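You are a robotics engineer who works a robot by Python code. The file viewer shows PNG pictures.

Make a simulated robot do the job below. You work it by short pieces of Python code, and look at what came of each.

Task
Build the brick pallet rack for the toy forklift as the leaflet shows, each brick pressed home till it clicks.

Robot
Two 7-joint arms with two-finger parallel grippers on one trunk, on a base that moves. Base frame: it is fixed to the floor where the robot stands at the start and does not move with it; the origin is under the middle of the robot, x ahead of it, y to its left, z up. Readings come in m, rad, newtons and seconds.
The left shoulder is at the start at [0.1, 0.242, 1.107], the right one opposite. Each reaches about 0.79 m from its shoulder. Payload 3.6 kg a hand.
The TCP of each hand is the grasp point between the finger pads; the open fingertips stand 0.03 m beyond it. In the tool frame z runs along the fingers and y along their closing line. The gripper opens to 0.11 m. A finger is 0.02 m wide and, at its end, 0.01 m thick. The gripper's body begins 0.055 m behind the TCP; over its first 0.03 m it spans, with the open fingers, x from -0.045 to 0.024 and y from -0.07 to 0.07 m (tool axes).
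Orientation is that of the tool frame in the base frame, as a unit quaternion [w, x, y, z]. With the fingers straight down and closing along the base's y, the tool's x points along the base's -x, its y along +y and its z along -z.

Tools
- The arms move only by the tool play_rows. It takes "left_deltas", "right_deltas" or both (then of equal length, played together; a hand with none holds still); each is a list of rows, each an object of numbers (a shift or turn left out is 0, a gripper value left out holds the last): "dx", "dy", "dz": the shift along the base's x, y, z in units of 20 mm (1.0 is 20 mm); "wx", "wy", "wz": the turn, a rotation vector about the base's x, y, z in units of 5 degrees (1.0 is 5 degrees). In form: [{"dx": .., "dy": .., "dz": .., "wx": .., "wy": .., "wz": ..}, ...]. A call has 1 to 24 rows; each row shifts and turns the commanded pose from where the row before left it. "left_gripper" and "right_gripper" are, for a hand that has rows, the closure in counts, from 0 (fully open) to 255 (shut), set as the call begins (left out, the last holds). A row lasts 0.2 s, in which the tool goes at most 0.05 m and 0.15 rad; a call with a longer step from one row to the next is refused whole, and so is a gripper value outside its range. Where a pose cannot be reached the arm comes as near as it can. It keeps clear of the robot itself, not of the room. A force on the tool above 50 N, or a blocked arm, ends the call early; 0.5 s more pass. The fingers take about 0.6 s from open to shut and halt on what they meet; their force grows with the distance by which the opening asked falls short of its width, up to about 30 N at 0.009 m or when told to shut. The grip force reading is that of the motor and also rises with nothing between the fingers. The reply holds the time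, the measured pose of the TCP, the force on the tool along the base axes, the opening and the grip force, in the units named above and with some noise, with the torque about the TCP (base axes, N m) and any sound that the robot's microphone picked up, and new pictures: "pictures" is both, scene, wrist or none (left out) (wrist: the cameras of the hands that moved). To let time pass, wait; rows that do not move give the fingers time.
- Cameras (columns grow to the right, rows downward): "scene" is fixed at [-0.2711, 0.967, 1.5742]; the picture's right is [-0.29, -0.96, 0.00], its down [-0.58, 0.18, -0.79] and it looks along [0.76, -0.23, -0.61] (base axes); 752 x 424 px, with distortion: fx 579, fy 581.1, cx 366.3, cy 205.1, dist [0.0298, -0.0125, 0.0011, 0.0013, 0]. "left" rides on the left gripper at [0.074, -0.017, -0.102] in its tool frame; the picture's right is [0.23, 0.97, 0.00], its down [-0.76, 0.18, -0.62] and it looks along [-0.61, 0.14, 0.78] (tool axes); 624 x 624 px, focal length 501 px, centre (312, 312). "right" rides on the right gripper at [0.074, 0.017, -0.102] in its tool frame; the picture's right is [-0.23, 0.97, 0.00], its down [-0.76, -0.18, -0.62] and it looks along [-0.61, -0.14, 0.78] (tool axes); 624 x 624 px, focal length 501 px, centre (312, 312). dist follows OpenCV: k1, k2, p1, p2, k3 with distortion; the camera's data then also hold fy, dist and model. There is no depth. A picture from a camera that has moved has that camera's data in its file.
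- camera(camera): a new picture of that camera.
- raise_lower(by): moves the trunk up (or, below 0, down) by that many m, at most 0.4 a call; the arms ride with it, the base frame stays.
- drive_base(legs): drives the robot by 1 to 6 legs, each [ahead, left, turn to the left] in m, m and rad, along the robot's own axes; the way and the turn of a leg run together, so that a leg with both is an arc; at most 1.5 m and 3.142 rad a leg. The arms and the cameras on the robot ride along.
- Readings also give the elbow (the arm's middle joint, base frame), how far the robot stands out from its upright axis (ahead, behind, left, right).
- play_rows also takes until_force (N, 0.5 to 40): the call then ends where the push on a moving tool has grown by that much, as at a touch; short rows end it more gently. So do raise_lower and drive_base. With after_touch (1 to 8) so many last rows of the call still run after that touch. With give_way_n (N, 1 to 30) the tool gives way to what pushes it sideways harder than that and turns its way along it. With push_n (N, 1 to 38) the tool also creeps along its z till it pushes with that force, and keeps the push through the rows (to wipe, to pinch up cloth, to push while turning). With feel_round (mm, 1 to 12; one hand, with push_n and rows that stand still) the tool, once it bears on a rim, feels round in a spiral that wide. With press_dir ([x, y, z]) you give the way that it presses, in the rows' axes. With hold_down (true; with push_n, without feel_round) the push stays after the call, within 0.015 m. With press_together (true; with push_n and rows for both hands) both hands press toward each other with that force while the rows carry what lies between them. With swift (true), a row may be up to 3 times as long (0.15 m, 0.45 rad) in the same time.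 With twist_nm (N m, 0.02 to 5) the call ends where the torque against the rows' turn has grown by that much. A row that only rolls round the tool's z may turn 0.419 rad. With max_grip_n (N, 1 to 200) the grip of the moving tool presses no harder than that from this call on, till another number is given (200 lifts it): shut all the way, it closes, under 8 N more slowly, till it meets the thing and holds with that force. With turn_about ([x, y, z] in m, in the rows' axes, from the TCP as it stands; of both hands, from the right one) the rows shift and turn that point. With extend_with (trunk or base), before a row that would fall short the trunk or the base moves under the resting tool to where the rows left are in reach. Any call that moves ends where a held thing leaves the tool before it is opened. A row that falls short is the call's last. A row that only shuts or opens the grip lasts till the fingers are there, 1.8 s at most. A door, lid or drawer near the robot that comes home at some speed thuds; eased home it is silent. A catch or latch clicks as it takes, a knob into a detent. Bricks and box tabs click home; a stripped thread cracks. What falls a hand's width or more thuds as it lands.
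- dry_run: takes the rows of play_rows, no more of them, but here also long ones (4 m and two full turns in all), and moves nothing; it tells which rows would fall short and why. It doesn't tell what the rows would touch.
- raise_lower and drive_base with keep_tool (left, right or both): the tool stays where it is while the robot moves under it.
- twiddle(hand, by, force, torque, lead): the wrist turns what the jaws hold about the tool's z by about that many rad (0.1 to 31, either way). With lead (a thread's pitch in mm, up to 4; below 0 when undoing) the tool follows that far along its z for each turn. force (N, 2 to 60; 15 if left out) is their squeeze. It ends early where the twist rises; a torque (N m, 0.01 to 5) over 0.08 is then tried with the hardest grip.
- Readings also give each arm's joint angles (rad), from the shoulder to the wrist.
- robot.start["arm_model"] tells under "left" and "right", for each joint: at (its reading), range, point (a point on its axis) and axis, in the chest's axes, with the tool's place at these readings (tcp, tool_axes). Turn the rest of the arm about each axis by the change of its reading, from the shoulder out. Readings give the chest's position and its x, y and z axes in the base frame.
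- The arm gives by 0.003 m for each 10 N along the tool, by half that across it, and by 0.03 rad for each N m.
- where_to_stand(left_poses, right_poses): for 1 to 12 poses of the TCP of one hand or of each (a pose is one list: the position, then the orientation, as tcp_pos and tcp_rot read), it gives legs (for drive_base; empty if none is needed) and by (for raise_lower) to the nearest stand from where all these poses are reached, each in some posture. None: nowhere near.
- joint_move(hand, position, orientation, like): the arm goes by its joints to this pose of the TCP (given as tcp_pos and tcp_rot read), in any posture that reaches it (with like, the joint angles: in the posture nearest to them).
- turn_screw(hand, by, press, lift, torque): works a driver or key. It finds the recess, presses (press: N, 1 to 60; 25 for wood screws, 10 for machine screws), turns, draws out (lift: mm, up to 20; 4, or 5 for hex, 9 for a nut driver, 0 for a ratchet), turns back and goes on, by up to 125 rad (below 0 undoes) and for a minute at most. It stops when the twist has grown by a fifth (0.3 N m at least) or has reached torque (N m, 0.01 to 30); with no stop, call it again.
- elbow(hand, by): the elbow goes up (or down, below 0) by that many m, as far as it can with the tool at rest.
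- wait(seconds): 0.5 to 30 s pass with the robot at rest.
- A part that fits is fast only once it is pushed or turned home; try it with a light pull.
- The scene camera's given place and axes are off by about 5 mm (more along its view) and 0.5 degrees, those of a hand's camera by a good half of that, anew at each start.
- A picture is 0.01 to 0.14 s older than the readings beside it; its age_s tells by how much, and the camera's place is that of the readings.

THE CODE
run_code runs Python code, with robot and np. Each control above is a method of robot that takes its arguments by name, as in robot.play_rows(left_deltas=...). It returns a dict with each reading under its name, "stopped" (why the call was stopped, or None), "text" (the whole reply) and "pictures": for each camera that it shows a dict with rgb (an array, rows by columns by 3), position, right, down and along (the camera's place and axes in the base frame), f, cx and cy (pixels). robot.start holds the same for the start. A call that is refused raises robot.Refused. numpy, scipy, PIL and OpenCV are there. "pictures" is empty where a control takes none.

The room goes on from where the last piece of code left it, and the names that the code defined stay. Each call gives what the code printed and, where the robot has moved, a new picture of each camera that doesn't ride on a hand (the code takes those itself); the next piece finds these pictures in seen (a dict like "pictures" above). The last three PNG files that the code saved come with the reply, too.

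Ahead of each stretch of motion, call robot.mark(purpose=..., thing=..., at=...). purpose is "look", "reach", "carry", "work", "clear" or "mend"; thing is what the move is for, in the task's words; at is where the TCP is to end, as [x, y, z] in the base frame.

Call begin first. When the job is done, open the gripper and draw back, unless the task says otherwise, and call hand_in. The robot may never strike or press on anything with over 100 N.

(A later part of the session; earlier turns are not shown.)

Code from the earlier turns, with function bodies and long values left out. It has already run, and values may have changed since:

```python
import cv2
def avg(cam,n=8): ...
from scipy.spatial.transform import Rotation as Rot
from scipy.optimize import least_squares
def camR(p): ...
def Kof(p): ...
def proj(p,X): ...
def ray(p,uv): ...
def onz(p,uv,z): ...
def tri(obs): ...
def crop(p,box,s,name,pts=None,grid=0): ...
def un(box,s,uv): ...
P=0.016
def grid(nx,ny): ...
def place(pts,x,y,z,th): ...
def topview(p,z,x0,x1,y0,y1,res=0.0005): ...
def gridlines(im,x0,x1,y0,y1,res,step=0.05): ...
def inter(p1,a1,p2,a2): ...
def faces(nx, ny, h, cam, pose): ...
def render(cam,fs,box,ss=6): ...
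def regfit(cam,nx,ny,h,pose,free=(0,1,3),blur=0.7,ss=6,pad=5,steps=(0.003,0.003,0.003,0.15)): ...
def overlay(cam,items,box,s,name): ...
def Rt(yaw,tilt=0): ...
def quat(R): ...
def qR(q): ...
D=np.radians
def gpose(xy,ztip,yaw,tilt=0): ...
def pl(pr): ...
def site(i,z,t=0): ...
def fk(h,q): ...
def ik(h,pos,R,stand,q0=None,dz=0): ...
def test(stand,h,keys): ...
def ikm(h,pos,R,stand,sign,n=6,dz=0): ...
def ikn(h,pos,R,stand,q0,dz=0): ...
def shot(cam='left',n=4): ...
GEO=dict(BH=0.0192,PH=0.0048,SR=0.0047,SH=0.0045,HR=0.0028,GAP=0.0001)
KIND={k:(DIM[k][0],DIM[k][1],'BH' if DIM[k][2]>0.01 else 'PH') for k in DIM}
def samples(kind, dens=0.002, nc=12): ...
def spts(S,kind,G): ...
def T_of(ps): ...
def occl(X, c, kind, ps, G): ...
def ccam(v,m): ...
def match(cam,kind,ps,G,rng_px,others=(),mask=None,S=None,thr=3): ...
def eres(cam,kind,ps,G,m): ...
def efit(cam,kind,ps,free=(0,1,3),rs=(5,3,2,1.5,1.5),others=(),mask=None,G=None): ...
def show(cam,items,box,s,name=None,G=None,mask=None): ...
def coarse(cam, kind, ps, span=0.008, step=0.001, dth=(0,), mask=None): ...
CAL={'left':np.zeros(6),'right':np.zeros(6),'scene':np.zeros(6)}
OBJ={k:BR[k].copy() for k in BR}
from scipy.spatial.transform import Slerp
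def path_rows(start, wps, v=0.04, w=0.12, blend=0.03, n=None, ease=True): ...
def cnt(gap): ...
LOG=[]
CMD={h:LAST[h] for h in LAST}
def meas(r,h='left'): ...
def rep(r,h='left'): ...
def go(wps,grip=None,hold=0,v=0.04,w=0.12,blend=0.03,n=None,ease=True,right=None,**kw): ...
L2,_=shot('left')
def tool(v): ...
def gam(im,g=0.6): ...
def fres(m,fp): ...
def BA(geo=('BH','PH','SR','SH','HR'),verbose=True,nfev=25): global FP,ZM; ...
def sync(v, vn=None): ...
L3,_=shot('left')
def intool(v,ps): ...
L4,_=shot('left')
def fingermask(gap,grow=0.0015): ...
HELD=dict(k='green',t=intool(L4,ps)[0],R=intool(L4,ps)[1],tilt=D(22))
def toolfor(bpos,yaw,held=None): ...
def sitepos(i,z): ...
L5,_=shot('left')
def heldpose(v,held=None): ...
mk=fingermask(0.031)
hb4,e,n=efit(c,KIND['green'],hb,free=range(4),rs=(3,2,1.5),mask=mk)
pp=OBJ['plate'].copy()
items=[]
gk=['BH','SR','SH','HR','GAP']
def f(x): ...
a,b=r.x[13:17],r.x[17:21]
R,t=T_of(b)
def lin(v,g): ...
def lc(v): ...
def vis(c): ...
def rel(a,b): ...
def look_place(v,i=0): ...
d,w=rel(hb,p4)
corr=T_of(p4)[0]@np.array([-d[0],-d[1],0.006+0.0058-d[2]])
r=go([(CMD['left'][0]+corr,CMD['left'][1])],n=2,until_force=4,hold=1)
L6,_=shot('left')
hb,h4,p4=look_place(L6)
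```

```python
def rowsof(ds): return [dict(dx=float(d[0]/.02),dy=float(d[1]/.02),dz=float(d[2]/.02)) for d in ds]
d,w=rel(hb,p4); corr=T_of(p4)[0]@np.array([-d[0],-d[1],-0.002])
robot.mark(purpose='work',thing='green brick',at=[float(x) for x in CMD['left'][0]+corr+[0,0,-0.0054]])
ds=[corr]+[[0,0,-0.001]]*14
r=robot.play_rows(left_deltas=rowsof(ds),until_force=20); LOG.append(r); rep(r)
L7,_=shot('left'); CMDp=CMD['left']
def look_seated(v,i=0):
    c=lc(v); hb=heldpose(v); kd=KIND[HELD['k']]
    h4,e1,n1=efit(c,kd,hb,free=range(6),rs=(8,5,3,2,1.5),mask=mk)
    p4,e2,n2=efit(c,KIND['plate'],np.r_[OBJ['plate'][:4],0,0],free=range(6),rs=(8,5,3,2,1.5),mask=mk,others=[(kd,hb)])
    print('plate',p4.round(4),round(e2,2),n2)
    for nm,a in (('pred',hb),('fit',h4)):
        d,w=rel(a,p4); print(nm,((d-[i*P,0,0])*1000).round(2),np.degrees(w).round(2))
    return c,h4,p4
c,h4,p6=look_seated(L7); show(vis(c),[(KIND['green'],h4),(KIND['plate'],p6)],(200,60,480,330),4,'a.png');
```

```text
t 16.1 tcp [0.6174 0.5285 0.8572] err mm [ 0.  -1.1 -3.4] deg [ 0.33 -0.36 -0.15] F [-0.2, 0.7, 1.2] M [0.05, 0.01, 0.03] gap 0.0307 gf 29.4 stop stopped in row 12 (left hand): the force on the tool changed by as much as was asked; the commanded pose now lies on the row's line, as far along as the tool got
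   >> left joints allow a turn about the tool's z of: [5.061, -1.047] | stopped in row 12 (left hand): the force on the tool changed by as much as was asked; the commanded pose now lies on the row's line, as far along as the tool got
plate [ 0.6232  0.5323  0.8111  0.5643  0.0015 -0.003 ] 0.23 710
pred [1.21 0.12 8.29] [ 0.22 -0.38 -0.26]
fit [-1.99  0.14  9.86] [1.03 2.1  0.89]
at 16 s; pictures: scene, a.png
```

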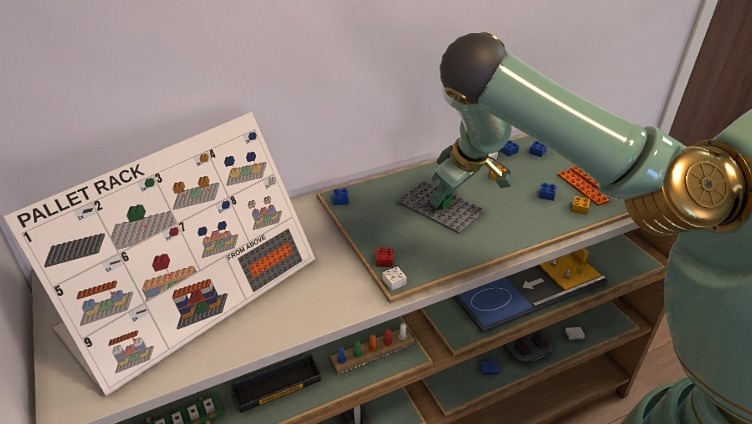

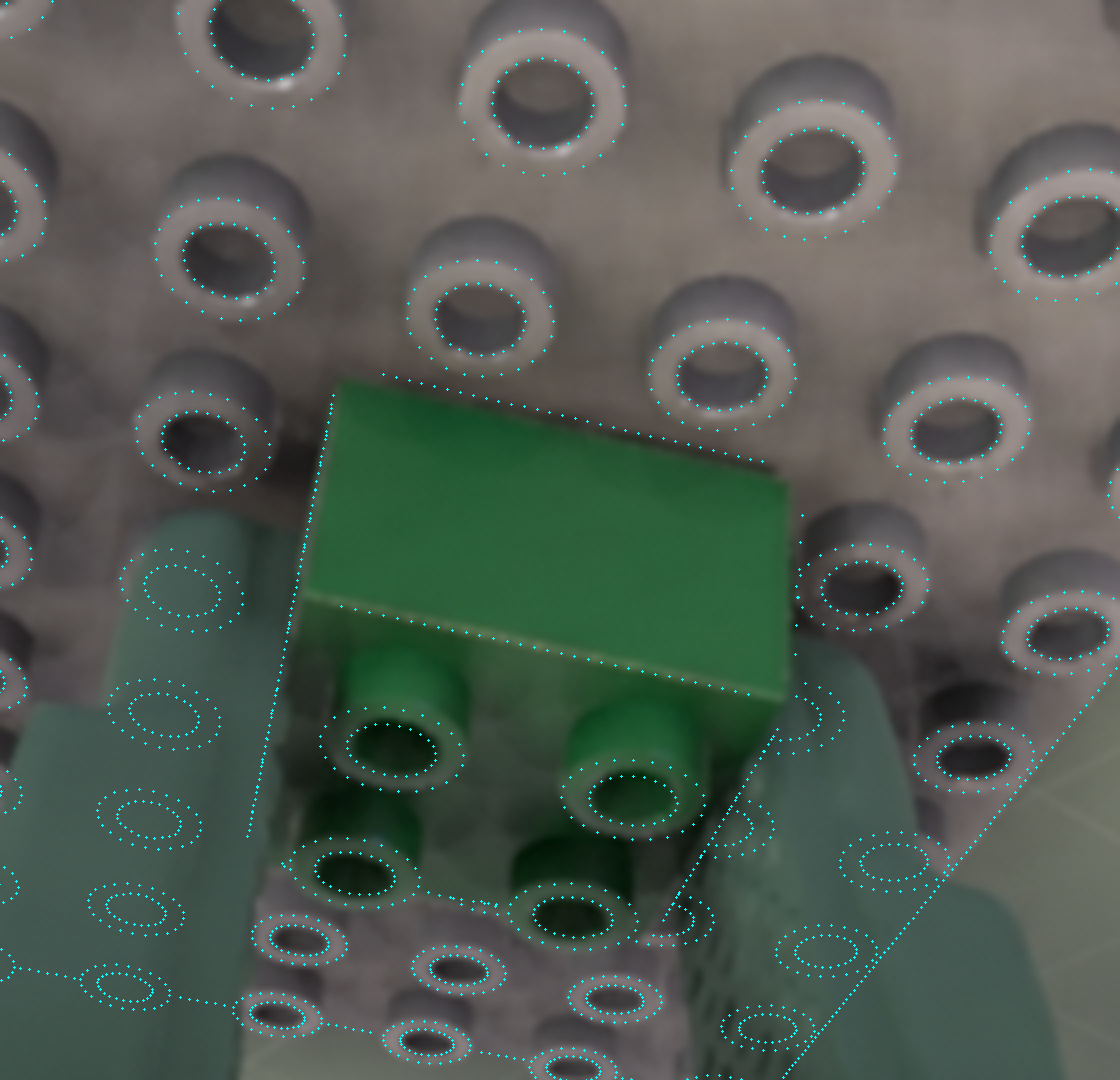

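```python
r=robot.play_rows(left_deltas=[{'dx':0.0}]*8,push_n=34,press_dir=[0,0,-1]); LOG.append(r); rep(r); print(r['text'])
L8,_=shot('left'); c,h4,p6=look_seated(L8); show(vis(c),[(KIND['green'],heldpose(L8)),(KIND['plate'],p6)],(200,60,480,330),4,'a.png');
```

```text
t 17.9 tcp [0.6169 0.5289 0.8524] err mm [-0.5 -0.7 -8.2] deg [ 0.47 -0.93 -0.04] F [-1.6, 5.4, 32.2] M [0.24, 0.1, 0.13] gap 0.0307 gf 29.6 stop None
   >> left joints allow a turn about the tool's z of: [5.061, -0.873] | heard: click
clock: 17.9
left_tcp_pos: [0.6169, 0.5289, 0.8524]
left_tcp_rot: [0.192, -0.274, 0.941, 0.055]
left_contact_force: [-1.6, 5.4, 32.2]
left_mean force: [-1.05, 4.33, 25.75]
left_moment: [0.24, 0.1, 0.13]
left_finger_gap: 0.0307
left_grasp_force: 29.6
left_joint angles: [-0.623, 2.318, 0.272, 2.03, 1.426, -0.881, 2.026]
left_elbow: [0.3952, 0.6102, 1.2309]
right_tcp_pos: [0.4594, -0.1311, 1.1065]
right_tcp_rot: [0.0, 0.0, 1.0, 0.0]
right_contact_force: [-0.2, 0.3, 0.1]
right_mean force: [0.14, 0.0, -0.01]
right_moment: [0.03, 0.0, 0.01]
right_finger_gap: 0.1099
right_grasp_force: 0.0
right_joint angles: [2.581, 1.161, -1.735, 2.244, -1.794, 2.276, -2.834]
right_elbow: [0.3198, -0.3661, 1.2117]
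left joints allow a turn about the tool's z of: [5.061, -0.873]
trunk travel left (down, up): [-0.227, 0.536]
robot x, y, heading: [0.1144, 0.1462, 0.001]
stands out: [0.534, 0.321, 0.542, 0.584]
chest position: [0.1909, 0.1472, 1.1149]
chest axes: [[0.9758, 0.0003, -0.2188], [-0.0001, 1.0, 0.0011], [0.2188, -0.001, 0.9758]]
heard: click
plate [ 6.227e-01  5.332e-01  8.111e-01  5.649e-01 -2.000e-04 -1.400e-03] 0.23 697
pred [1.34 0.15 5.28] [ 0.2  -0.99 -0.18]
fit [1.14 0.19 5.25] [0.08 0.61 0.29]
at 18 s; pictures: scene, a.png
```

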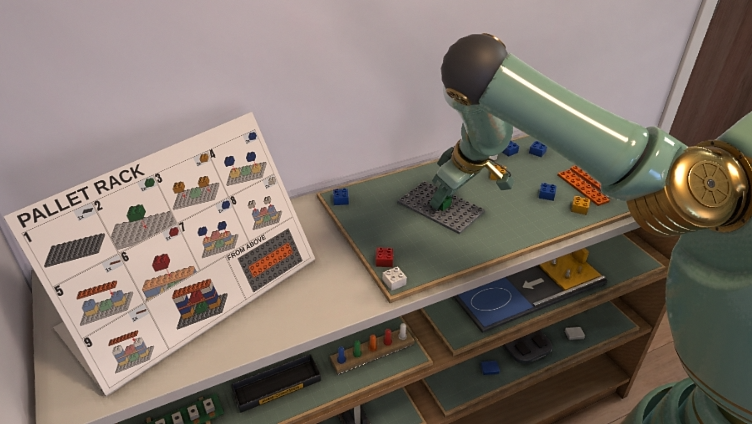

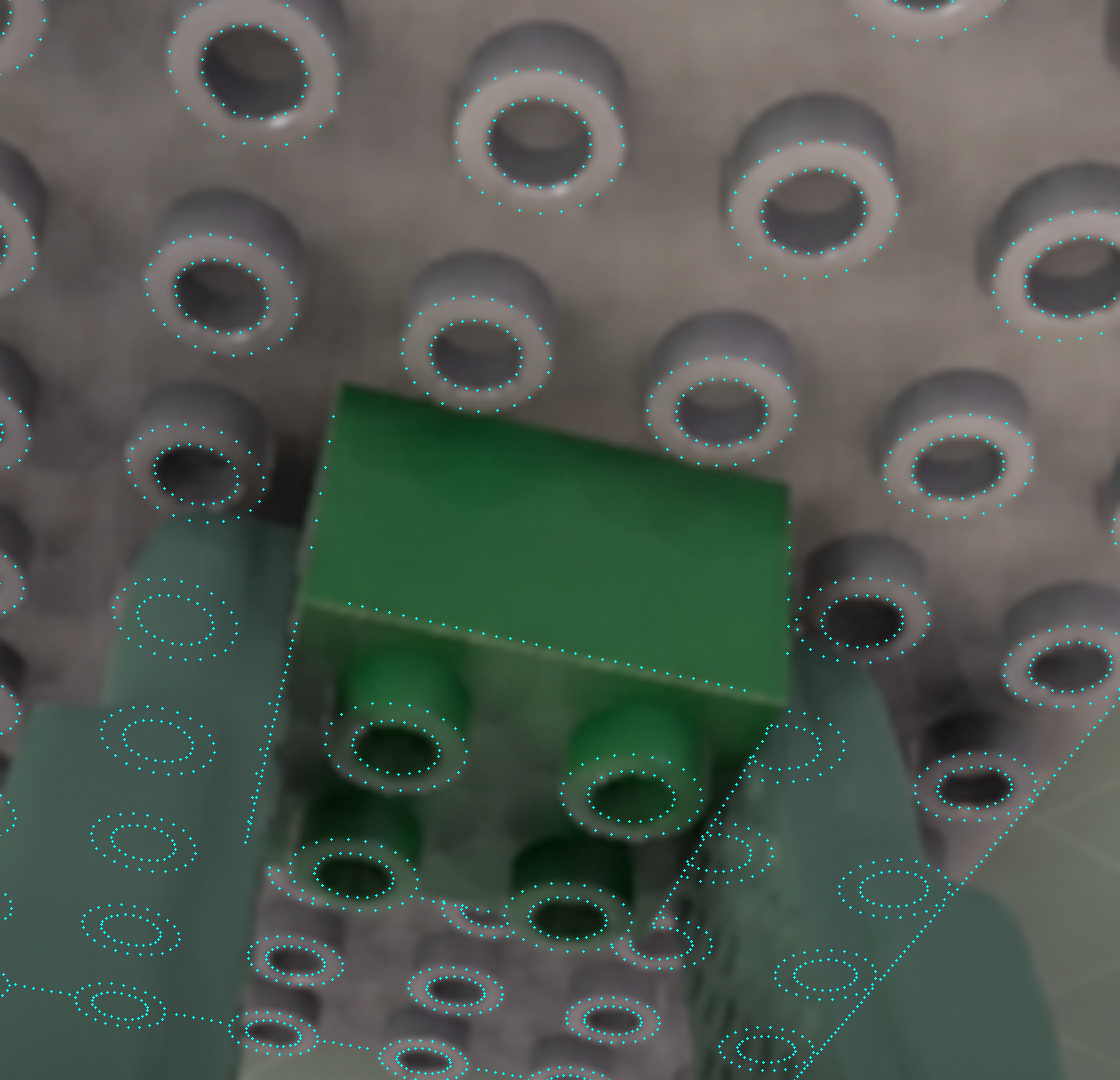

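```python
r=robot.wait(seconds=0.5); rep(r); print(r.get('left_mean force'))
L9,_=shot('left'); c=lc(L9); c,h4,p6=look_seated(L9)
ms=[(KIND['plate'],match(c,KIND['plate'],p6,GEO,2,[(KIND['green'],h4)],mk)),(KIND['green'],match(c,KIND['green'],h4,GEO,2,[(KIND['plate'],p6)],mk))]
for gk in (['GAP','SH'],['GAP','SH','BH','HR','SR']):
    def f(x):
        G=dict(GEO); G.update(zip(gk,x[6:])); R,t=T_of(x[:6]); b=np.r_[t+R@[0,0,G['PH']],x[3:6]]
        return np.r_[eres(c,ms[0][0],x[:6],G,ms[0][1]),eres(c,ms[1][0],b,G,ms[1][1])]
    q=least_squares(f,np.r_[p6,[GEO[g] for g in gk]],loss='cauchy',f_scale=0.4,x_scale=0.001); print(q.x[:6].round(4),dict(zip(gk,(q.x[6:]*1000).round(2))),np.median(abs(q.fun[-100:])))
```

```text
t 18.4 tcp [0.6169 0.5289 0.8523] err mm [-0.5 -0.7 -8.3] deg [ 0.47 -0.93 -0.04] F [-1.0, 6.6, 31.8] M [0.24, 0.05, 0.13] gap 0.0307 gf 29.7 stop None
[-2.14, 5.7, 32.26]
plate [ 6.226e-01  5.331e-01  8.112e-01  5.649e-01 -1.000e-04 -1.400e-03] 0.23 698
pred [1.33 0.15 5.28] [ 0.2  -0.97 -0.18]
fit [1.15 0.18 5.26] [0.03 0.56 0.29]
[ 6.226e-01  5.330e-01  8.116e-01  5.647e-01 -1.000e-03 -7.000e-04] {'GAP': np.float64(0.34), 'SH': np.float64(3.99)} 0.2063266234594671
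[ 0.6226  0.5331  0.8115  0.5646 -0.0011 -0.0009] {'GAP': np.float64(0.3), 'SH': np.float64(4.04), 'BH': np.float64(19.31), 'HR': np.float64(2.95), 'SR': np.float64(4.6)} 0.20655684267053828
at 18 s; pictures: scene
```

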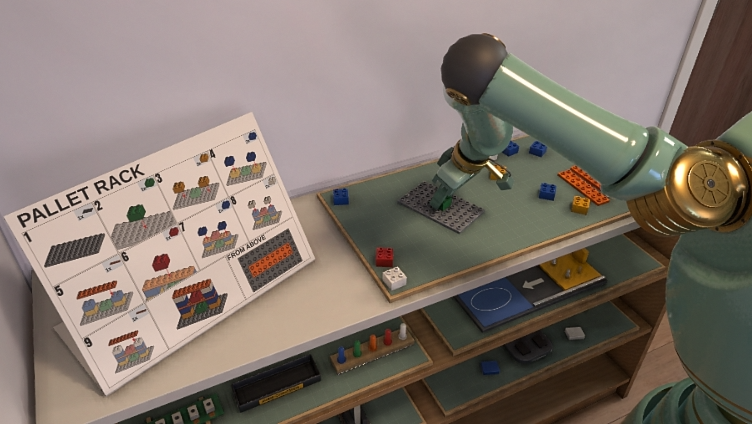

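```python
GEO.update(GAP=0.0003,SH=0.00404,BH=0.0192,HR=0.0029,SR=0.0046)
ZM=0.8115; ZP=ZM+0.006; OBJ['plate']=np.array([0.6232,0.533,ZM,0.5647])
robot.mark(purpose='clear',thing='green brick',at=[0.61,0.52,0.90])
r=robot.play_rows(left_deltas=rowsof([[0,0,0.008]])); LOG.append(r); rep(r)
L10,_=shot('left'); c,h4,p6=look_seated(L10); print(tool(L10)[0])
```

```text
t 19.0 tcp [0.6172 0.529  0.8524] err mm [-0.2 -0.6 -8.2] deg [ 0.52 -0.68 -0.01] F [-0.1, 2.0, 14.1] M [0.07, -0.07, -0.02] gap 0.0305 gf 30.1 stop None
   >> left joints allow a turn about the tool's z of: [5.061, -1.047]
plate [ 0.6232  0.5328  0.813   0.558  -0.0108 -0.0129] 0.37 529
pred [2.98 0.1  4.62] [ 0.86 -0.23  0.17]
fit [ 1.69 -0.26  5.74] [ 0.23  0.7  -0.01]
[0.61828542 0.52976562 0.85420402]
at 19 s; pictures: scene
```

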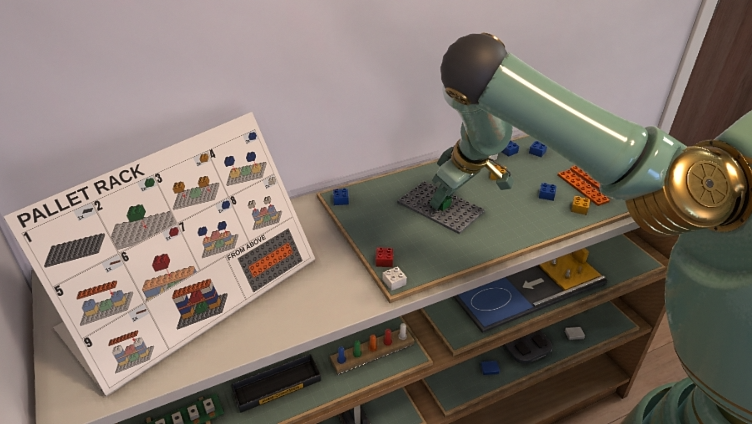

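```python
CMD['left']=(np.array([0.6172,0.5288,0.8524-0.006]),CMD['left'][1])
r=go([(CMD['left'][0]+[0,0,0.0055],CMD['left'][1])],n=1)
def yawof(k,near=D(32)):
    y=OBJ[k][3]; return y+np.round((near-y)/(np.pi/2))*np.pi/2
def approach(k,yaw,tilt,clear_z,gap=0.048,tipz=0.038,**kw):
    p0,Ra=CMD['left']; pg,Rg=gpose(OBJ[k][:2],ZM+0.0075,yaw,tilt); pre=pg-Rg[:,2]*(tipz-0.0075)/np.cos(tilt)
    up=np.array([p0[0],p0[1],max(p0[2]+0.03,clear_z)]); wps=[(up,Ra),(np.r_[pre[:2],max(pre[2]+0.02,min(up[2],pre[2]+0.05))]-np.r_[Rg[:2,2]*0.02,0],Rg),(pre,Rg)]
    rows=path_rows(CMD['left'],wps,0.04,0.12,0.025); t=robot.dry_run(left_deltas=rows)['text']
    if 'every row' not in t: print(t); return None
    robot.mark(purpose='reach',thing=NAME[k],at=[float(x) for x in pg])
    return go(wps,grip=cnt(gap),blend=0.025,**kw)
NAME={k:(''.join(ch for ch in k if ch.islower())+(' plate' if k[:2]=='or' else ' brick')) for k in OBJ}; NAME['plate']='base plate'
def release(gap=0.044):
    return go([],grip=cnt(gap),hold=1)
release(0.048)
r=approach('yellow1',yawof('yellow1'),0,0.895)
def look_part(k,yaw,gap=0.048,span=0.005):
    v,_=shot('left'); c=lc(v); m=fingermask(gap); p0=OBJ[k].copy(); p0[2]=ZM; p0[3]=yaw
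    p1=coarse(v|{kk:c[kk] for kk in('position','right','down','along')},KIND[k],p0,span=span,dth=(-0.04,0,0.04) if k[:2]!='or' else (0,),mask=m)
    p3,e,n=efit(c,KIND[k],p1,rs=(3,2,1.5),mask=m); p4,e4,n4=efit(c,KIND[k],p3,free=range(4),rs=(2,1.5),mask=m)
    print(k,'map',p0.round(4),'fit',p3.round(4),round(e,2),n,'free z',p4.round(4),round(e4,2))
    uv=proj(c,p3[:3]+[0,0,.01])[0]; hw=130 if k[:2]!='or' else 260
    show(vis(c),[(KIND[k],p3)],(max(0,uv[0]-hw),max(0,uv[1]-hw),min(624,uv[0]+hw),min(624,uv[1]+hw)),3 if hw<200 else 2,'a.png')
    return v,p3,p4
v,p3,p4=look_part('yellow1',yawof('yellow1')); print(tool(v)[0]-CMD['left'][0])
```

```text
t 19.7 tcp [0.6161 0.5274 0.8538] err mm [-1.1 -1.4  1.9] deg [ 0.25 -0.5  -0.17] F [1.3, -2.0, 2.9] M [0.04, -0.1, -0.04] gap 0.0305 gf 30.2 stop None
   >> left joints allow a turn about the tool's z of: [5.061, -1.047]
t 20.4 tcp [0.6163 0.5292 0.8519] err mm [-0.9  0.4  0. ] deg [-0.33 -0.18 -0.16] F [-0.4, 0.1, 0.2] M [-0.03, 0.0, -0.03] gap 0.0477 gf 0.1 stop None
   >> left joints allow a turn about the tool's z of: [5.061, -1.047]
t 22.8 tcp [0.6924 0.3635 0.8785] err mm [-0.4 -0.7 -1. ] deg [0.   0.   0.26] F [-0.6, 0.3, 0.5] M [-0.03, 0.02, 0.01] gap 0.0477 gf 0.0 stop None
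   >> left joints allow a turn about the tool's z of: [5.236, -0.698]
yellow1 map [0.6928 0.3642 0.8115 1.0311] fit [0.6917 0.3644 0.8115 1.0311] 0.21 196 free z [0.6917 0.3645 0.8112 1.0303] 0.21
[-0.00034422  0.00070223 -0.000679  ]
at 23 s; pictures: scene, a.png
```

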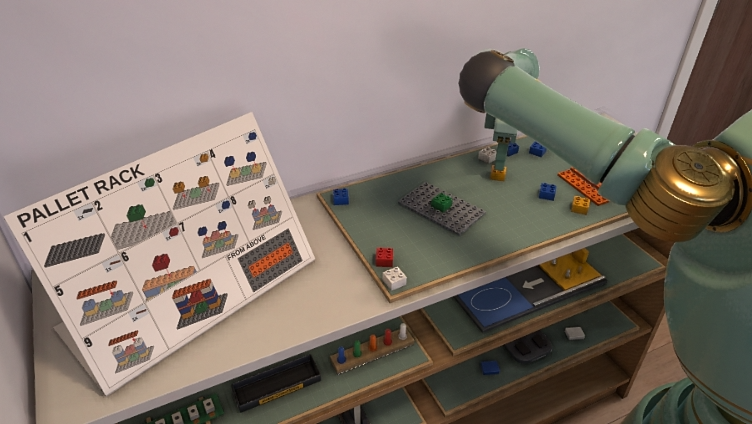

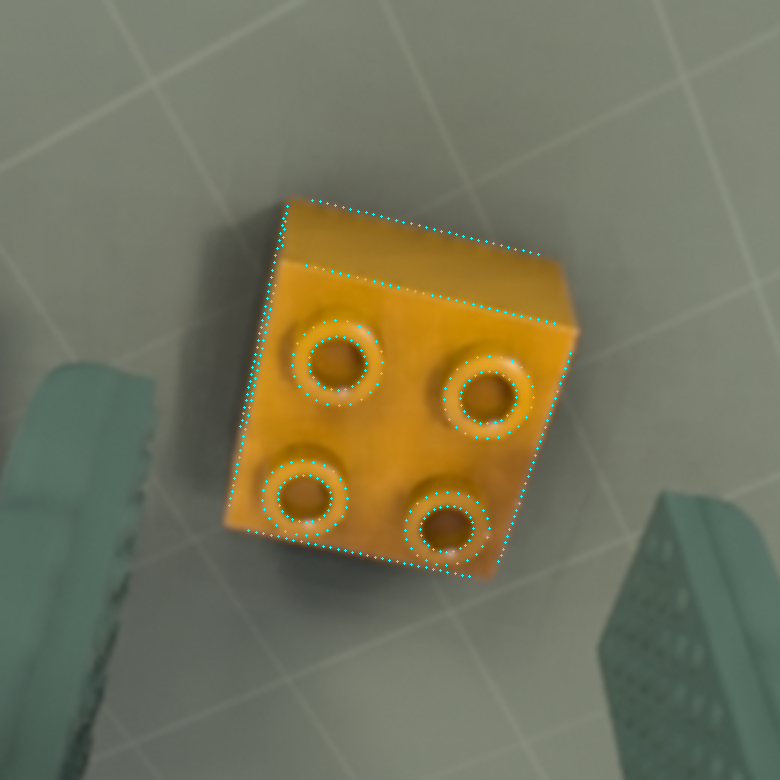

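```python
def grasp(k,v,p3,tilt=0,tipz=0.0072,fwd=0.0):
    global HELD,mk
    tp,tR=tool(v); pg,Rg=gpose(p3[:2]+fwd*np.array([np.cos(p3[3]),np.sin(p3[3])]),p3[2]+tipz,p3[3],tilt)
    tgt=CMD['left'][0]+(pg-tp)
    r=go([(tgt,Rg)],v=0.016)
    r=go([],grip=255,hold=1)
    mk=fingermask(0.031); v,_=shot('left'); c=lc(v); tp,tR=tool(v)
    p0=p3.copy(); tip=tp+0.03*tR[:,2]; p0[3]=np.arctan2(-tR[1,0],-tR[0,0]); lat=np.array([-np.sin(p0[3]),np.cos(p0[3]),0]); p0[:3]+=lat*(lat@(tip-p0[:3]))
    p0=coarse(v|{kk:c[kk] for kk in('position','right','down','along')},KIND[k],p0,span=0.003,step=0.0005,mask=mk)
    ps,e,n=efit(c,KIND[k],p0,free=range(4),rs=(3,2,1.5),mask=mk); t,R=intool(v,ps)
    HELD=dict(k=k,t=t,R=R,tilt=tilt); print('held',ps.round(4),round(e,2),n,'in tool',(t*1000).round(2),'tip in brick',(T_of(ps)[0].T@(tip-ps[:3])*1000).round(1))
    return r
def carry(i,zb,over,lift=0.03,hover=0.010,pre=()):
    # zb: height of the part's underside when home; over: underside height on the way
    yaw=OBJ['plate'][3]; hov=toolfor(sitepos(i,zb+hover),yaw); p0,Ra=CMD['left']; zt=hov[0][2]+(over-zb-hover)
    wps=[(p0+[0,0,lift]-np.r_[Ra[:2,2]*lift*.6,0],Ra)]+list(pre)
    if zt-wps[0][0][2]>0.02 and not pre: wps.append((np.r_[0.6*p0[:2]+0.4*hov[0][:2],zt],Slerp([0,1],Rot.from_matrix([Ra,hov[1]]))(0.45).as_matrix()))
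    wps+=[(np.r_[hov[0][:2],zt],hov[1]),hov]
    t=robot.dry_run(left_deltas=path_rows(CMD['left'],wps,0.035,0.12,0.02))['text']
    if 'every row' not in t: print(t); return None
    robot.mark(purpose='carry',thing=NAME[HELD['k']],at=[float(x) for x in hov[0]-[0,0,hover]])
    return go(wps,v=0.035,blend=0.02,hold=1)
BUILT=[('green',0,0.006)]
def builtposes(pl_): 
    R,t=T_of(pl_); return [(KIND[k],np.r_[t+R@[i*P,0,z],pl_[3:]]) for k,i,z in BUILT]
def fitbuild(c,p0,extra=(),free=range(4),rs=(4,2.5,1.5),use=None):
    p=np.r_[p0,np.zeros(6-len(p0))]; free=list(free)
    for rp in rs:
        parts=[(KIND['plate'],p)]+builtposes(p); ms=[match(c,kd,q,GEO,rp,[o for j,o in enumerate(parts) if j!=i]+list(extra),mk) for i,(kd,q) in enumerate(parts)]
        def f(x):
            q=p.copy(); q[free]=x; ps=[(KIND['plate'],q)]+builtposes(q)
            return np.concatenate([eres(c,kd,qq,GEO,m) for j,((kd,qq),m) in enumerate(zip(ps,ms)) if len(m[0]) and (use is None or j in use)])
        r=least_squares(f,p[free],loss='cauchy',f_scale=max(.3,rp/4),x_scale=np.array([.001,.001,.001,.03,.03,.03])[free]); p[free]=r.x
    return p,np.median(abs(r.fun)),len(r.fun)
def look_place(i,zb,pic=True,upd=True):
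    v,_=shot('left'); c=lc(v); hb=heldpose(v); kd=KIND[HELD['k']]
    h4,e1,n1=efit(c,kd,hb,free=range(4),rs=(2.5,2,1.5),mask=mk)
    best=None
    for off in ([0,0],[.0015,0],[-.0015,0],[0,.0015],[0,-.0015]):
        p0=OBJ['plate'].copy(); p0[:2]+=off; q=fitbuild(c,p0,[(kd,hb)],free=(0,1,3),rs=(4,2.5))
        if best is None or q[1]<best[1]: best=q
        if best[1]<0.3: break
    p4,e2,n2=fitbuild(c,best[0],[(kd,hb)],rs=(3,2,1.5)); p6,e6,_=fitbuild(c,p4,[(kd,hb)],free=range(6),rs=(2,1.5))
    print('plate',p4[:4].round(4),round(e2,2),n2,'| 6dof',p6.round(4),round(e6,2))
    out=[]
    for nm,a,b in (('pred',hb,p4),('fit ',h4,p4),('fit6',h4,p6)):
        d,w=rel(a,b); d=d-[i*P,0,zb-ZM]; out.append((d,w)); print(nm,(d*1000).round(2),np.degrees(w).round(2))
    if upd and e2<0.35: OBJ['plate']=np.r_[p4[:2],ZM,p4[3]]
    if pic: show(vis(c),[(kd,h4),(KIND['plate'],p6)]+builtposes(p6),(100,0,560,420),2,'a.png')
    return np.mean([o[0] for o in out],0),np.mean([o[1] for o in out],0),v
grasp('yellow1',v,p4)
r=carry(3,ZP,ZP+0.035)
d,w,v=look_place(3,ZP)
```

```text
t 24.1 tcp [0.6909 0.3649 0.8509] err mm [-1.2  1.1  1.9] deg [0.  0.  0.3] F [-1.0, 0.1, 0.4] M [0.03, -0.04, 0.0] gap 0.0477 gf 0.1 stop None
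   >> left joints allow a turn about the tool's z of: [5.236, -0.698]
t 25.0 tcp [0.6906 0.3645 0.8518] err mm [-1.5  0.7  2.8] deg [0.   0.   0.04] F [0.4, -0.3, 0.1] M [0.0, 0.0, 0.03] gap 0.0306 gf 30.1 stop None
   >> left joints allow a turn about the tool's z of: [5.236, -0.698]
held [0.6908 0.3649 0.813  1.0221] 0.28 147 in tool [-0.04 -0.15 38.03] tip in brick [-0.   0.1  8. ]
t 27.5 tcp [0.6626 0.5583 0.8664] err mm [-1.  -0.5  0.9] deg [-0.08 -0.14 -0.05] F [-0.2, 0.1, -1.1] M [0.03, 0.01, -0.03] gap 0.0306 gf 30.4 stop None
   >> left joints allow a turn about the tool's z of: [4.363, -2.094]
plate [0.6249 0.5328 0.812  0.5701] 0.4 245 | 6dof [ 6.249e-01  5.329e-01  8.121e-01  5.716e-01 -4.000e-04  7.500e-03] 0.41
pred [-0.22  1.55  9.14] [-0.08  0.07 -0.76]
fit  [-0.31  1.5   9.26] [-0.08  0.07 -0.75]
fit6 [-0.41  1.39  9.49] [-0.05 -0.36 -0.83]
at 27 s; pictures: scene, a.png
```

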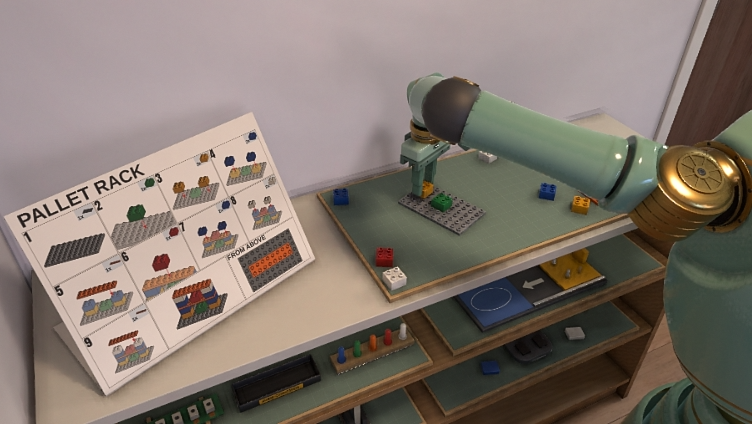

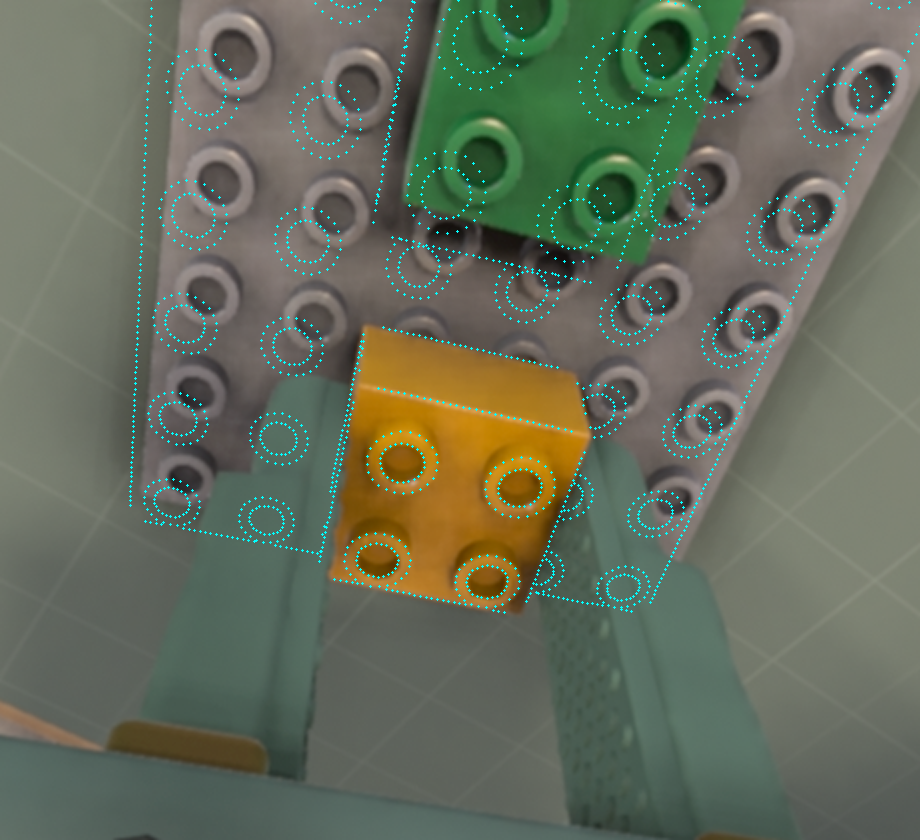

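```python
def coarse_build(v,p0,extra=(),span=0.007,step=0.0007,dth=(-0.03,-0.015,0,0.015,0.03)):
    c=ccam(v,CAL['left']); img=cv2.GaussianBlur(v['rgb'].astype(np.float32),(0,0),1.5)
    gx=cv2.Sobel(img,cv2.CV_32F,1,0)/8; gy=cv2.Sobel(img,cv2.CV_32F,0,1)/8
    m=mk.copy()
    for kd,q in extra:
        R,t=T_of(q); mm=np.zeros((624,624),np.uint8); cv2.fillConvexPoly(mm,cv2.convexHull(np.round(proj(c,spts(samples(kd),kd,GEO)@R.T+t)).astype(np.int32)),1); m|=cv2.dilate(mm,np.ones((7,7)))>0
    gx[m]=0; gy[m]=0; best=(-1,None)
    for dt in dth:
        p=np.r_[p0[:4],0,0]; p[3]+=dt; parts=[(KIND['plate'],p)]+builtposes(p); Xs=[];Ts=[]
        for kd,q in parts:
            S=samples(kd,0.003,10); R,t=T_of(q); X=spts(S,kd,GEO)@R.T+t; ok=np.ones(len(X),bool)
            for k2,q2 in parts: ok&=~occl(X,c['position'],k2,q2,GEO)
            Xs.append(X[ok]); Ts.append(S[ok,4:7]@R.T)
        X=np.vstack(Xs); Tn=np.vstack(Ts); uv=proj(c,X); ok=(uv[:,0]>0)&(uv[:,0]<623)&(uv[:,1]>10)&(uv[:,1]<440); X,Tn,uv=X[ok],Tn[ok],uv[ok]
        tt=proj(c,X+Tn*1e-4)-uv; tt/=np.linalg.norm(tt,axis=1,keepdims=True)+1e-12
        for dx in np.arange(-span,span+1e-9,step):
            for dy in np.arange(-span,span+1e-9,step):
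                u=np.round(proj(c,X+[dx,dy,0])).astype(int).clip(0,623)
                sc=np.sqrt(np.linalg.norm(gx[u[:,1],u[:,0]]*tt[:,1:]-gy[u[:,1],u[:,0]]*tt[:,:1],axis=1)).mean()
                if sc>best[0]: q=p.copy(); q[:2]+=[dx,dy]; best=(sc,q)
    return best[1]
def look_place(i,zb,pic=True,upd=True,wide=False):
    v,_=shot('left'); c=lc(v); hb=heldpose(v); kd=KIND[HELD['k']]
    h4,e1,n1=efit(c,kd,hb,free=range(4),rs=(2.5,2,1.5),mask=mk)
    p0=coarse_build(v,OBJ['plate'],[(kd,hb)])
    p4,e2,n2=fitbuild(c,p0,[(kd,hb)],rs=(4,3,2,1.5)); p6,e6,_=fitbuild(c,p4,[(kd,hb)],free=range(6),rs=(2,1.5))
    print('plate',p4[:4].round(4),round(e2,2),n2,'| 6dof',p6.round(4),round(e6,2))
    out=[]
    for nm,a,b in (('pred',hb,p4),('fit ',h4,p4),('fit6',h4,p6)):
        d,w=rel(a,b); d=d-[i*P,0,zb-ZM]; out.append((d,w)); print(nm,(d*1000).round(2),np.degrees(w).round(2))
    if upd and e2<0.35: OBJ['plate']=np.r_[p4[:2],ZM,p4[3]]
    if pic: show(vis(c),[(kd,h4),(KIND['plate'],p6)]+builtposes(p6),(100,0,560,420),2,'a.png')
    return np.mean([o[0] for o in out],0),np.mean([o[1] for o in out],0),v
d,w,v=look_place(3,ZP); print(tool(v)[0]-CMD['left'][0])
```

```text
plate [0.6197 0.5339 0.8113 0.5475] 0.22 592 | 6dof [0.6197 0.5338 0.8115 0.5482 0.0009 0.0059] 0.22
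pred [ 3.62 -0.95  9.77] [-0.08  0.07  0.54]
fit  [ 3.6  -0.97  9.79] [-0.08  0.07  0.64]
fit6 [ 3.59 -0.96  9.93] [-0.13 -0.27  0.6 ]
[ 0.00062391  0.00129624 -0.00040218]
at 27 s; pictures: a.png
```

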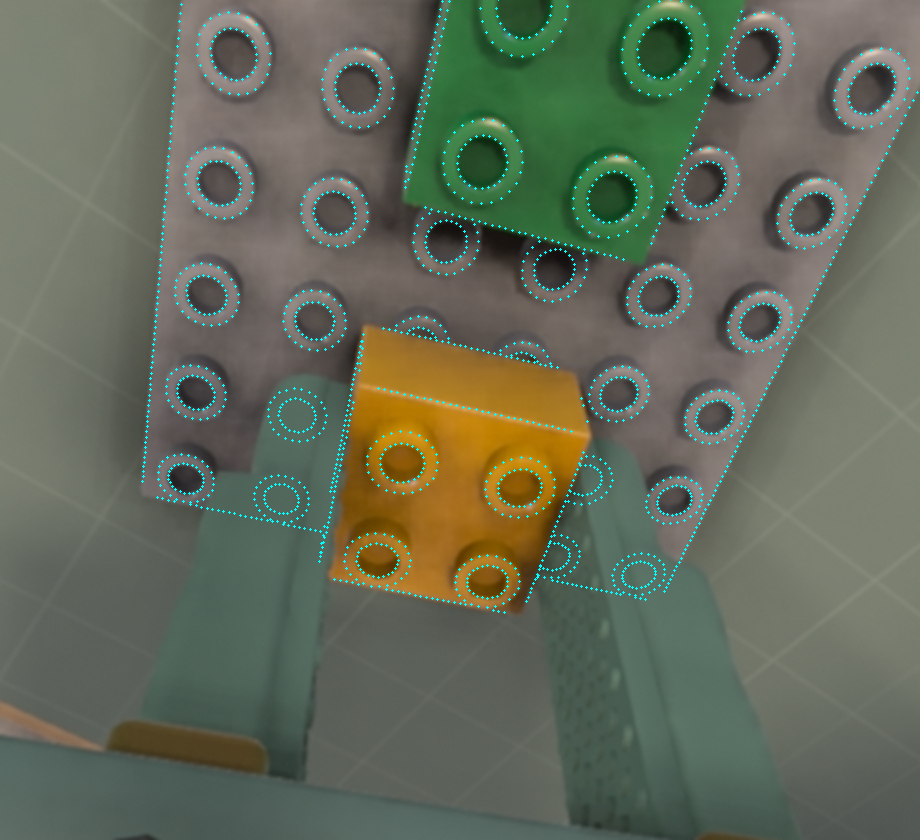

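```python
def aligned(d,w,z):
    # commanded pose that puts the held part over its studs, z above home
    p,R=CMD['left']; Rp=T_of(OBJ['plate'])[0]; R2=Rot.from_euler('z',-w[2]).as_matrix()@R
    return p+R@HELD['t']-R2@HELD['t']+Rp@np.array([-d[0],-d[1],z-d[2]]),R2
r=go([aligned(d,w,0.0058)],n=2,hold=1)
d,w,v=look_place(3,ZP)
```

```text
t 28.3 tcp [0.6592 0.5581 0.8615] err mm [-0.9  0.4 -0. ] deg [ 0.03 -0.11  0.04] F [-0.9, 0.5, 0.2] M [-0.04, -0.02, -0.02] gap 0.0306 gf 30.1 stop None
   >> left joints allow a turn about the tool's z of: [4.363, -2.094]
plate [0.6182 0.5332 0.8115 0.5466] 0.24 573 | 6dof [ 6.182e-01  5.331e-01  8.116e-01  5.468e-01 -2.000e-04  4.900e-03] 0.23
pred [ 0.14 -0.04  6.88] [-0.1   0.07  0.02]
fit  [ 0.07 -0.07  6.96] [-0.1   0.07  0.1 ]
fit6 [ 0.08 -0.07  7.1 ] [-0.09 -0.21  0.08]
at 28 s; pictures: scene, a.png
```

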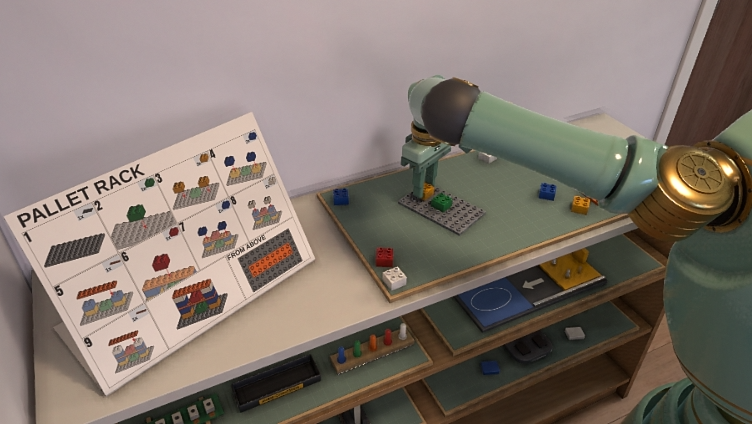

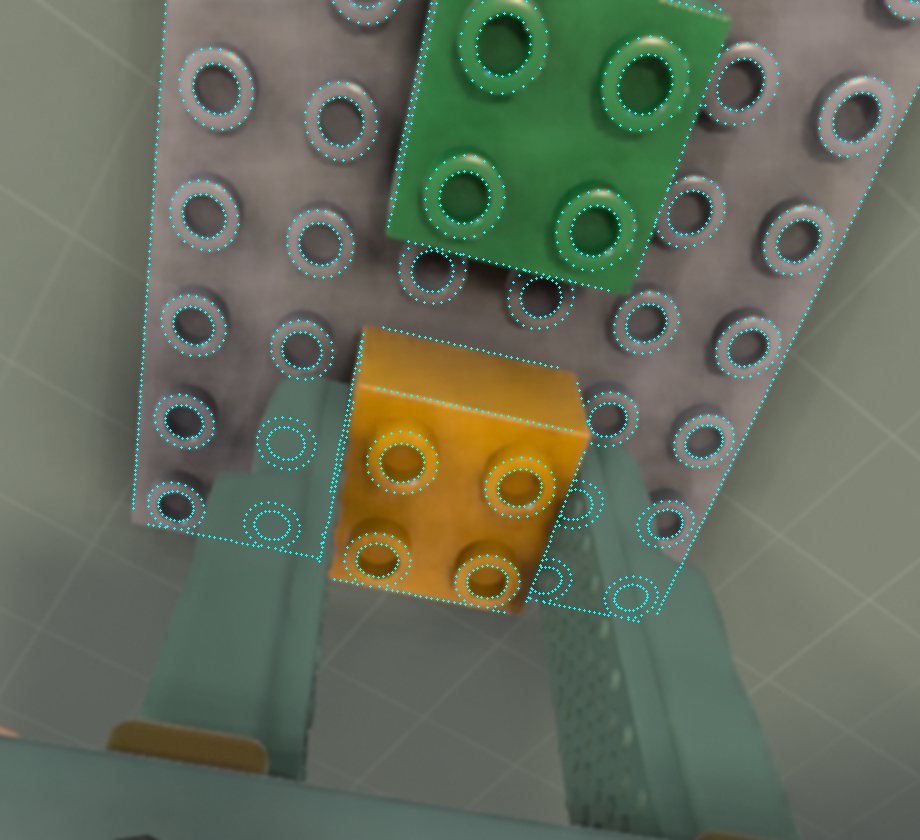

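```python
def press(d,w,force=34,n=8):
    p,R=CMD['left']; Rp=T_of(OBJ['plate'])[0]; lat=Rp@np.array([-d[0],-d[1],0]); home=p+lat-[0,0,d[2]]
    robot.mark(purpose='work',thing=NAME[HELD['k']],at=[float(x) for x in home])
    r=robot.play_rows(left_deltas=rowsof([lat])+[{'dx':0.0}]*(n-1),push_n=force,press_dir=[0,0,-1]); LOG.append(r)
    CMD['left']=(home,R); rep(r); return r
r=press(d,w)
d,w,v=look_place(3,ZP)
```

```text
t 30.1 tcp [0.6592 0.557  0.8549] err mm [-0.7 -0.7  0.4] deg [ 0.41 -0.6  -0.07] F [-3.4, 5.0, 31.1] M [0.15, 0.12, -0.07] gap 0.0306 gf 30.4 stop None
   >> left joints allow a turn about the tool's z of: [4.363, -2.094] | heard: click
plate [0.6175 0.5336 0.8118 0.5468] 0.24 577 | 6dof [6.174e-01 5.335e-01 8.119e-01 5.472e-01 4.000e-04 5.100e-03] 0.22
pred [-0.03 -0.09 -1.21] [-0.03 -0.47 -0.07]
fit  [ 0.03 -0.07  0.08] [-0.03 -0.47  0.15]
fit6 [ 0.06 -0.07  0.24] [-0.05 -0.76  0.12]
at 30 s; pictures: scene, a.png
```

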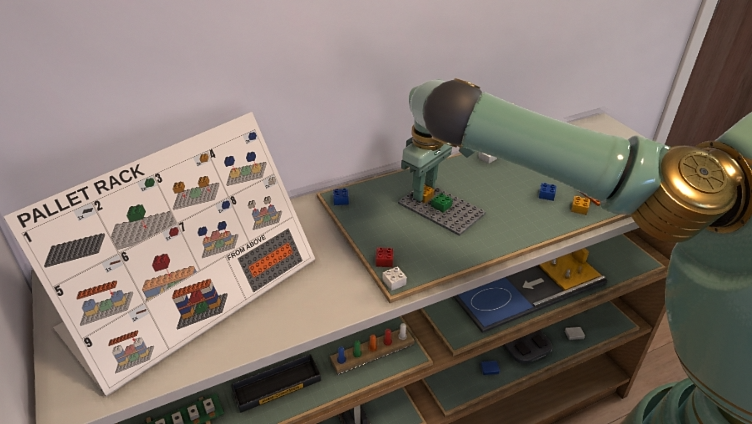

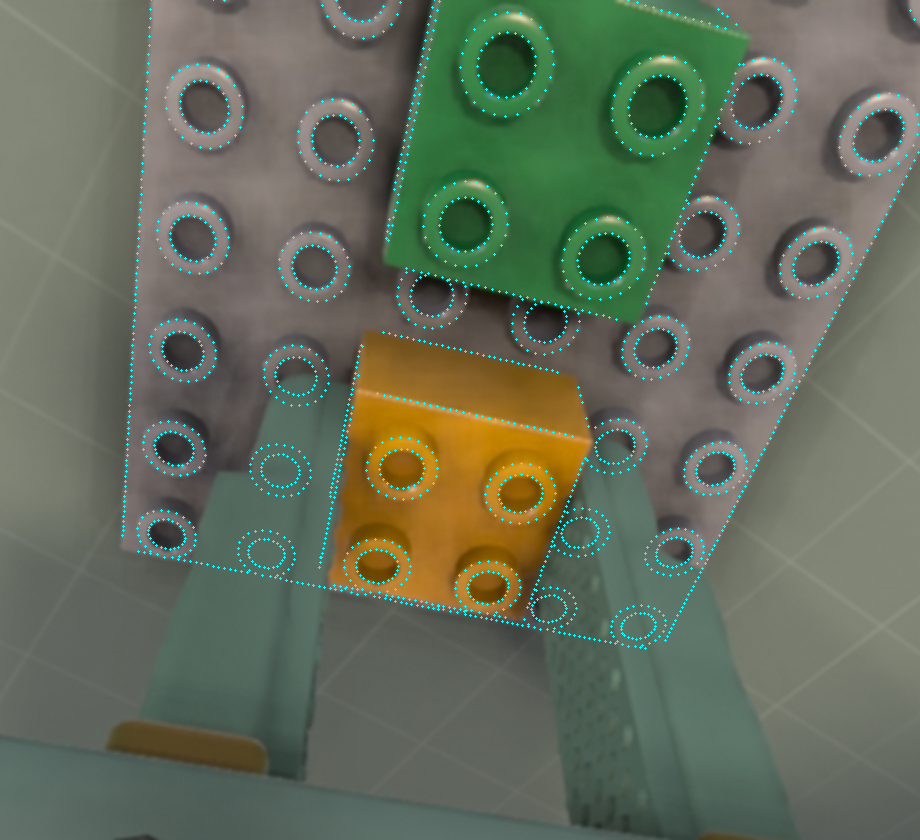

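```python
def unload(r,left=7):
    Fz=r['left_contact_force'][2]; p,R=CMD['left']; pm=meas(r)[0]
    CMD['left']=(np.array([p[0],p[1],pm[2]-Fz/2250]),R)
    robot.mark(purpose='clear',thing=NAME[HELD['k']],at=[float(p[0]),float(p[1]),float(pm[2]+0.035)])
    return go([(CMD['left'][0]+[0,0,max(0,Fz-left)/2250],R)],n=1)
def resync(r,v):
    p=0.5*(meas(r)[0]+tool(v)[0]); e=p-CMD['left'][0]; print('resync',(e*1000).round(1)); CMD['left']=(CMD['left'][0]+0.6*e,CMD['left'][1])
BUILT.append(('yellow1',3,0.006))
unload(LOG[-1]); release(0.048)
r=approach('yellow2',yawof('yellow2'),0,0.90)
v,p3,p4=look_part('yellow2',yawof('yellow2')); resync(r,v)
```

```text
t 30.7 tcp [0.6595 0.5571 0.855 ] err mm [-0.4 -0.6  3.2] deg [ 0.2  -0.3   0.04] F [1.1, 3.1, 10.2] M [0.1, -0.01, -0.02] gap 0.0306 gf 30.2 stop None
   >> left joints allow a turn about the tool's z of: [4.363, -2.094]
t 31.7 tcp [0.6603 0.5574 0.8541] err mm [ 0.4 -0.3  2.3] deg [ 0.2  -0.3   0.04] F [-0.2, -0.1, 0.1] M [0.0, -0.03, -0.03] gap 0.0476 gf 0.1 stop None
   >> left joints allow a turn about the tool's z of: [4.363, -2.094]
left hand would fall short: row 11, 12 (row 11: joint 1, 2 at its end (1 is at the shoulder); short by 0.006 m and 0.0 rad; another posture of the arm reaches the last pose; with extend_with the robot looks for a place from which the rows are in reach)
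numpy/_core/fromnumeric.py:3860: RuntimeWarning: Mean of empty slice.
  return _methods._mean(a, axis=axis, dtype=dtype,
numpy/_core/_methods.py:144: RuntimeWarning: invalid value encountered in scalar divide
  ret = ret.dtype.type(ret / rcount)
yellow2 map [0.5346 0.2537 0.8115 0.8869] fit [0.5296 0.2487 0.8115 0.8469] nan 0 free z [0.5296 0.2487 0.8115 0.8469] nan
Traceback (most recent call last):
  File "code40", line 12, in <module>
    v,p3,p4=look_part('yellow2',yawof('yellow2')); resync(r,v)
            ~~~~~~~~~^^^^^^^^^^^^^^^^^^^^^^^^^^^^
  File "code35", line 24, in look_part
    show(vis(c),[(KIND[k],p3)],(max(0,uv[0]-hw),max(0,uv[1]-hw),min(624,uv[0]+hw),min(624,uv[1]+hw)),3 if hw<200 else 2,'a.png')
    ~~~~^^^^^^^^^^^^^^^^^^^^^^^^^^^^^^^^^^^^^^^^^^^^^^^^^^^^^^^^^^^^^^^^^^^^^^^^^^^^^^^^^^^^^^^^^^^^^^^^^^^^^^^^^^^^^^^^^^^^^^^^
  File "code15", line 71, in show
    G=G or GEO; box=tuple(int(b) for b in box); im=crop(cam,box,s,None)
                                                   ~~~~^^^^^^^^^^^^^^^^
  File "code3", line 28, in crop
    im=cv2.resize(p['rgb'][y0:y1,x0:x1],None,fx=s,fy=s,interpolation=cv2.INTER_CUBIC).copy()
       ~~~~~~~~~~^^^^^^^^^^^^^^^^^^^^^^^^^^^^^^^^^^^^^^^^^^^^^^^^^^^^^^^^^^^^^^^^^^^^
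cv2.error: OpenCV(4.12.0) /io/opencv/modules/imgproc/src/resize.cpp:4208: error: (-215:Assertion failed) !ssize.empty() in function 'resize'
at 32 s; pictures: scene
```

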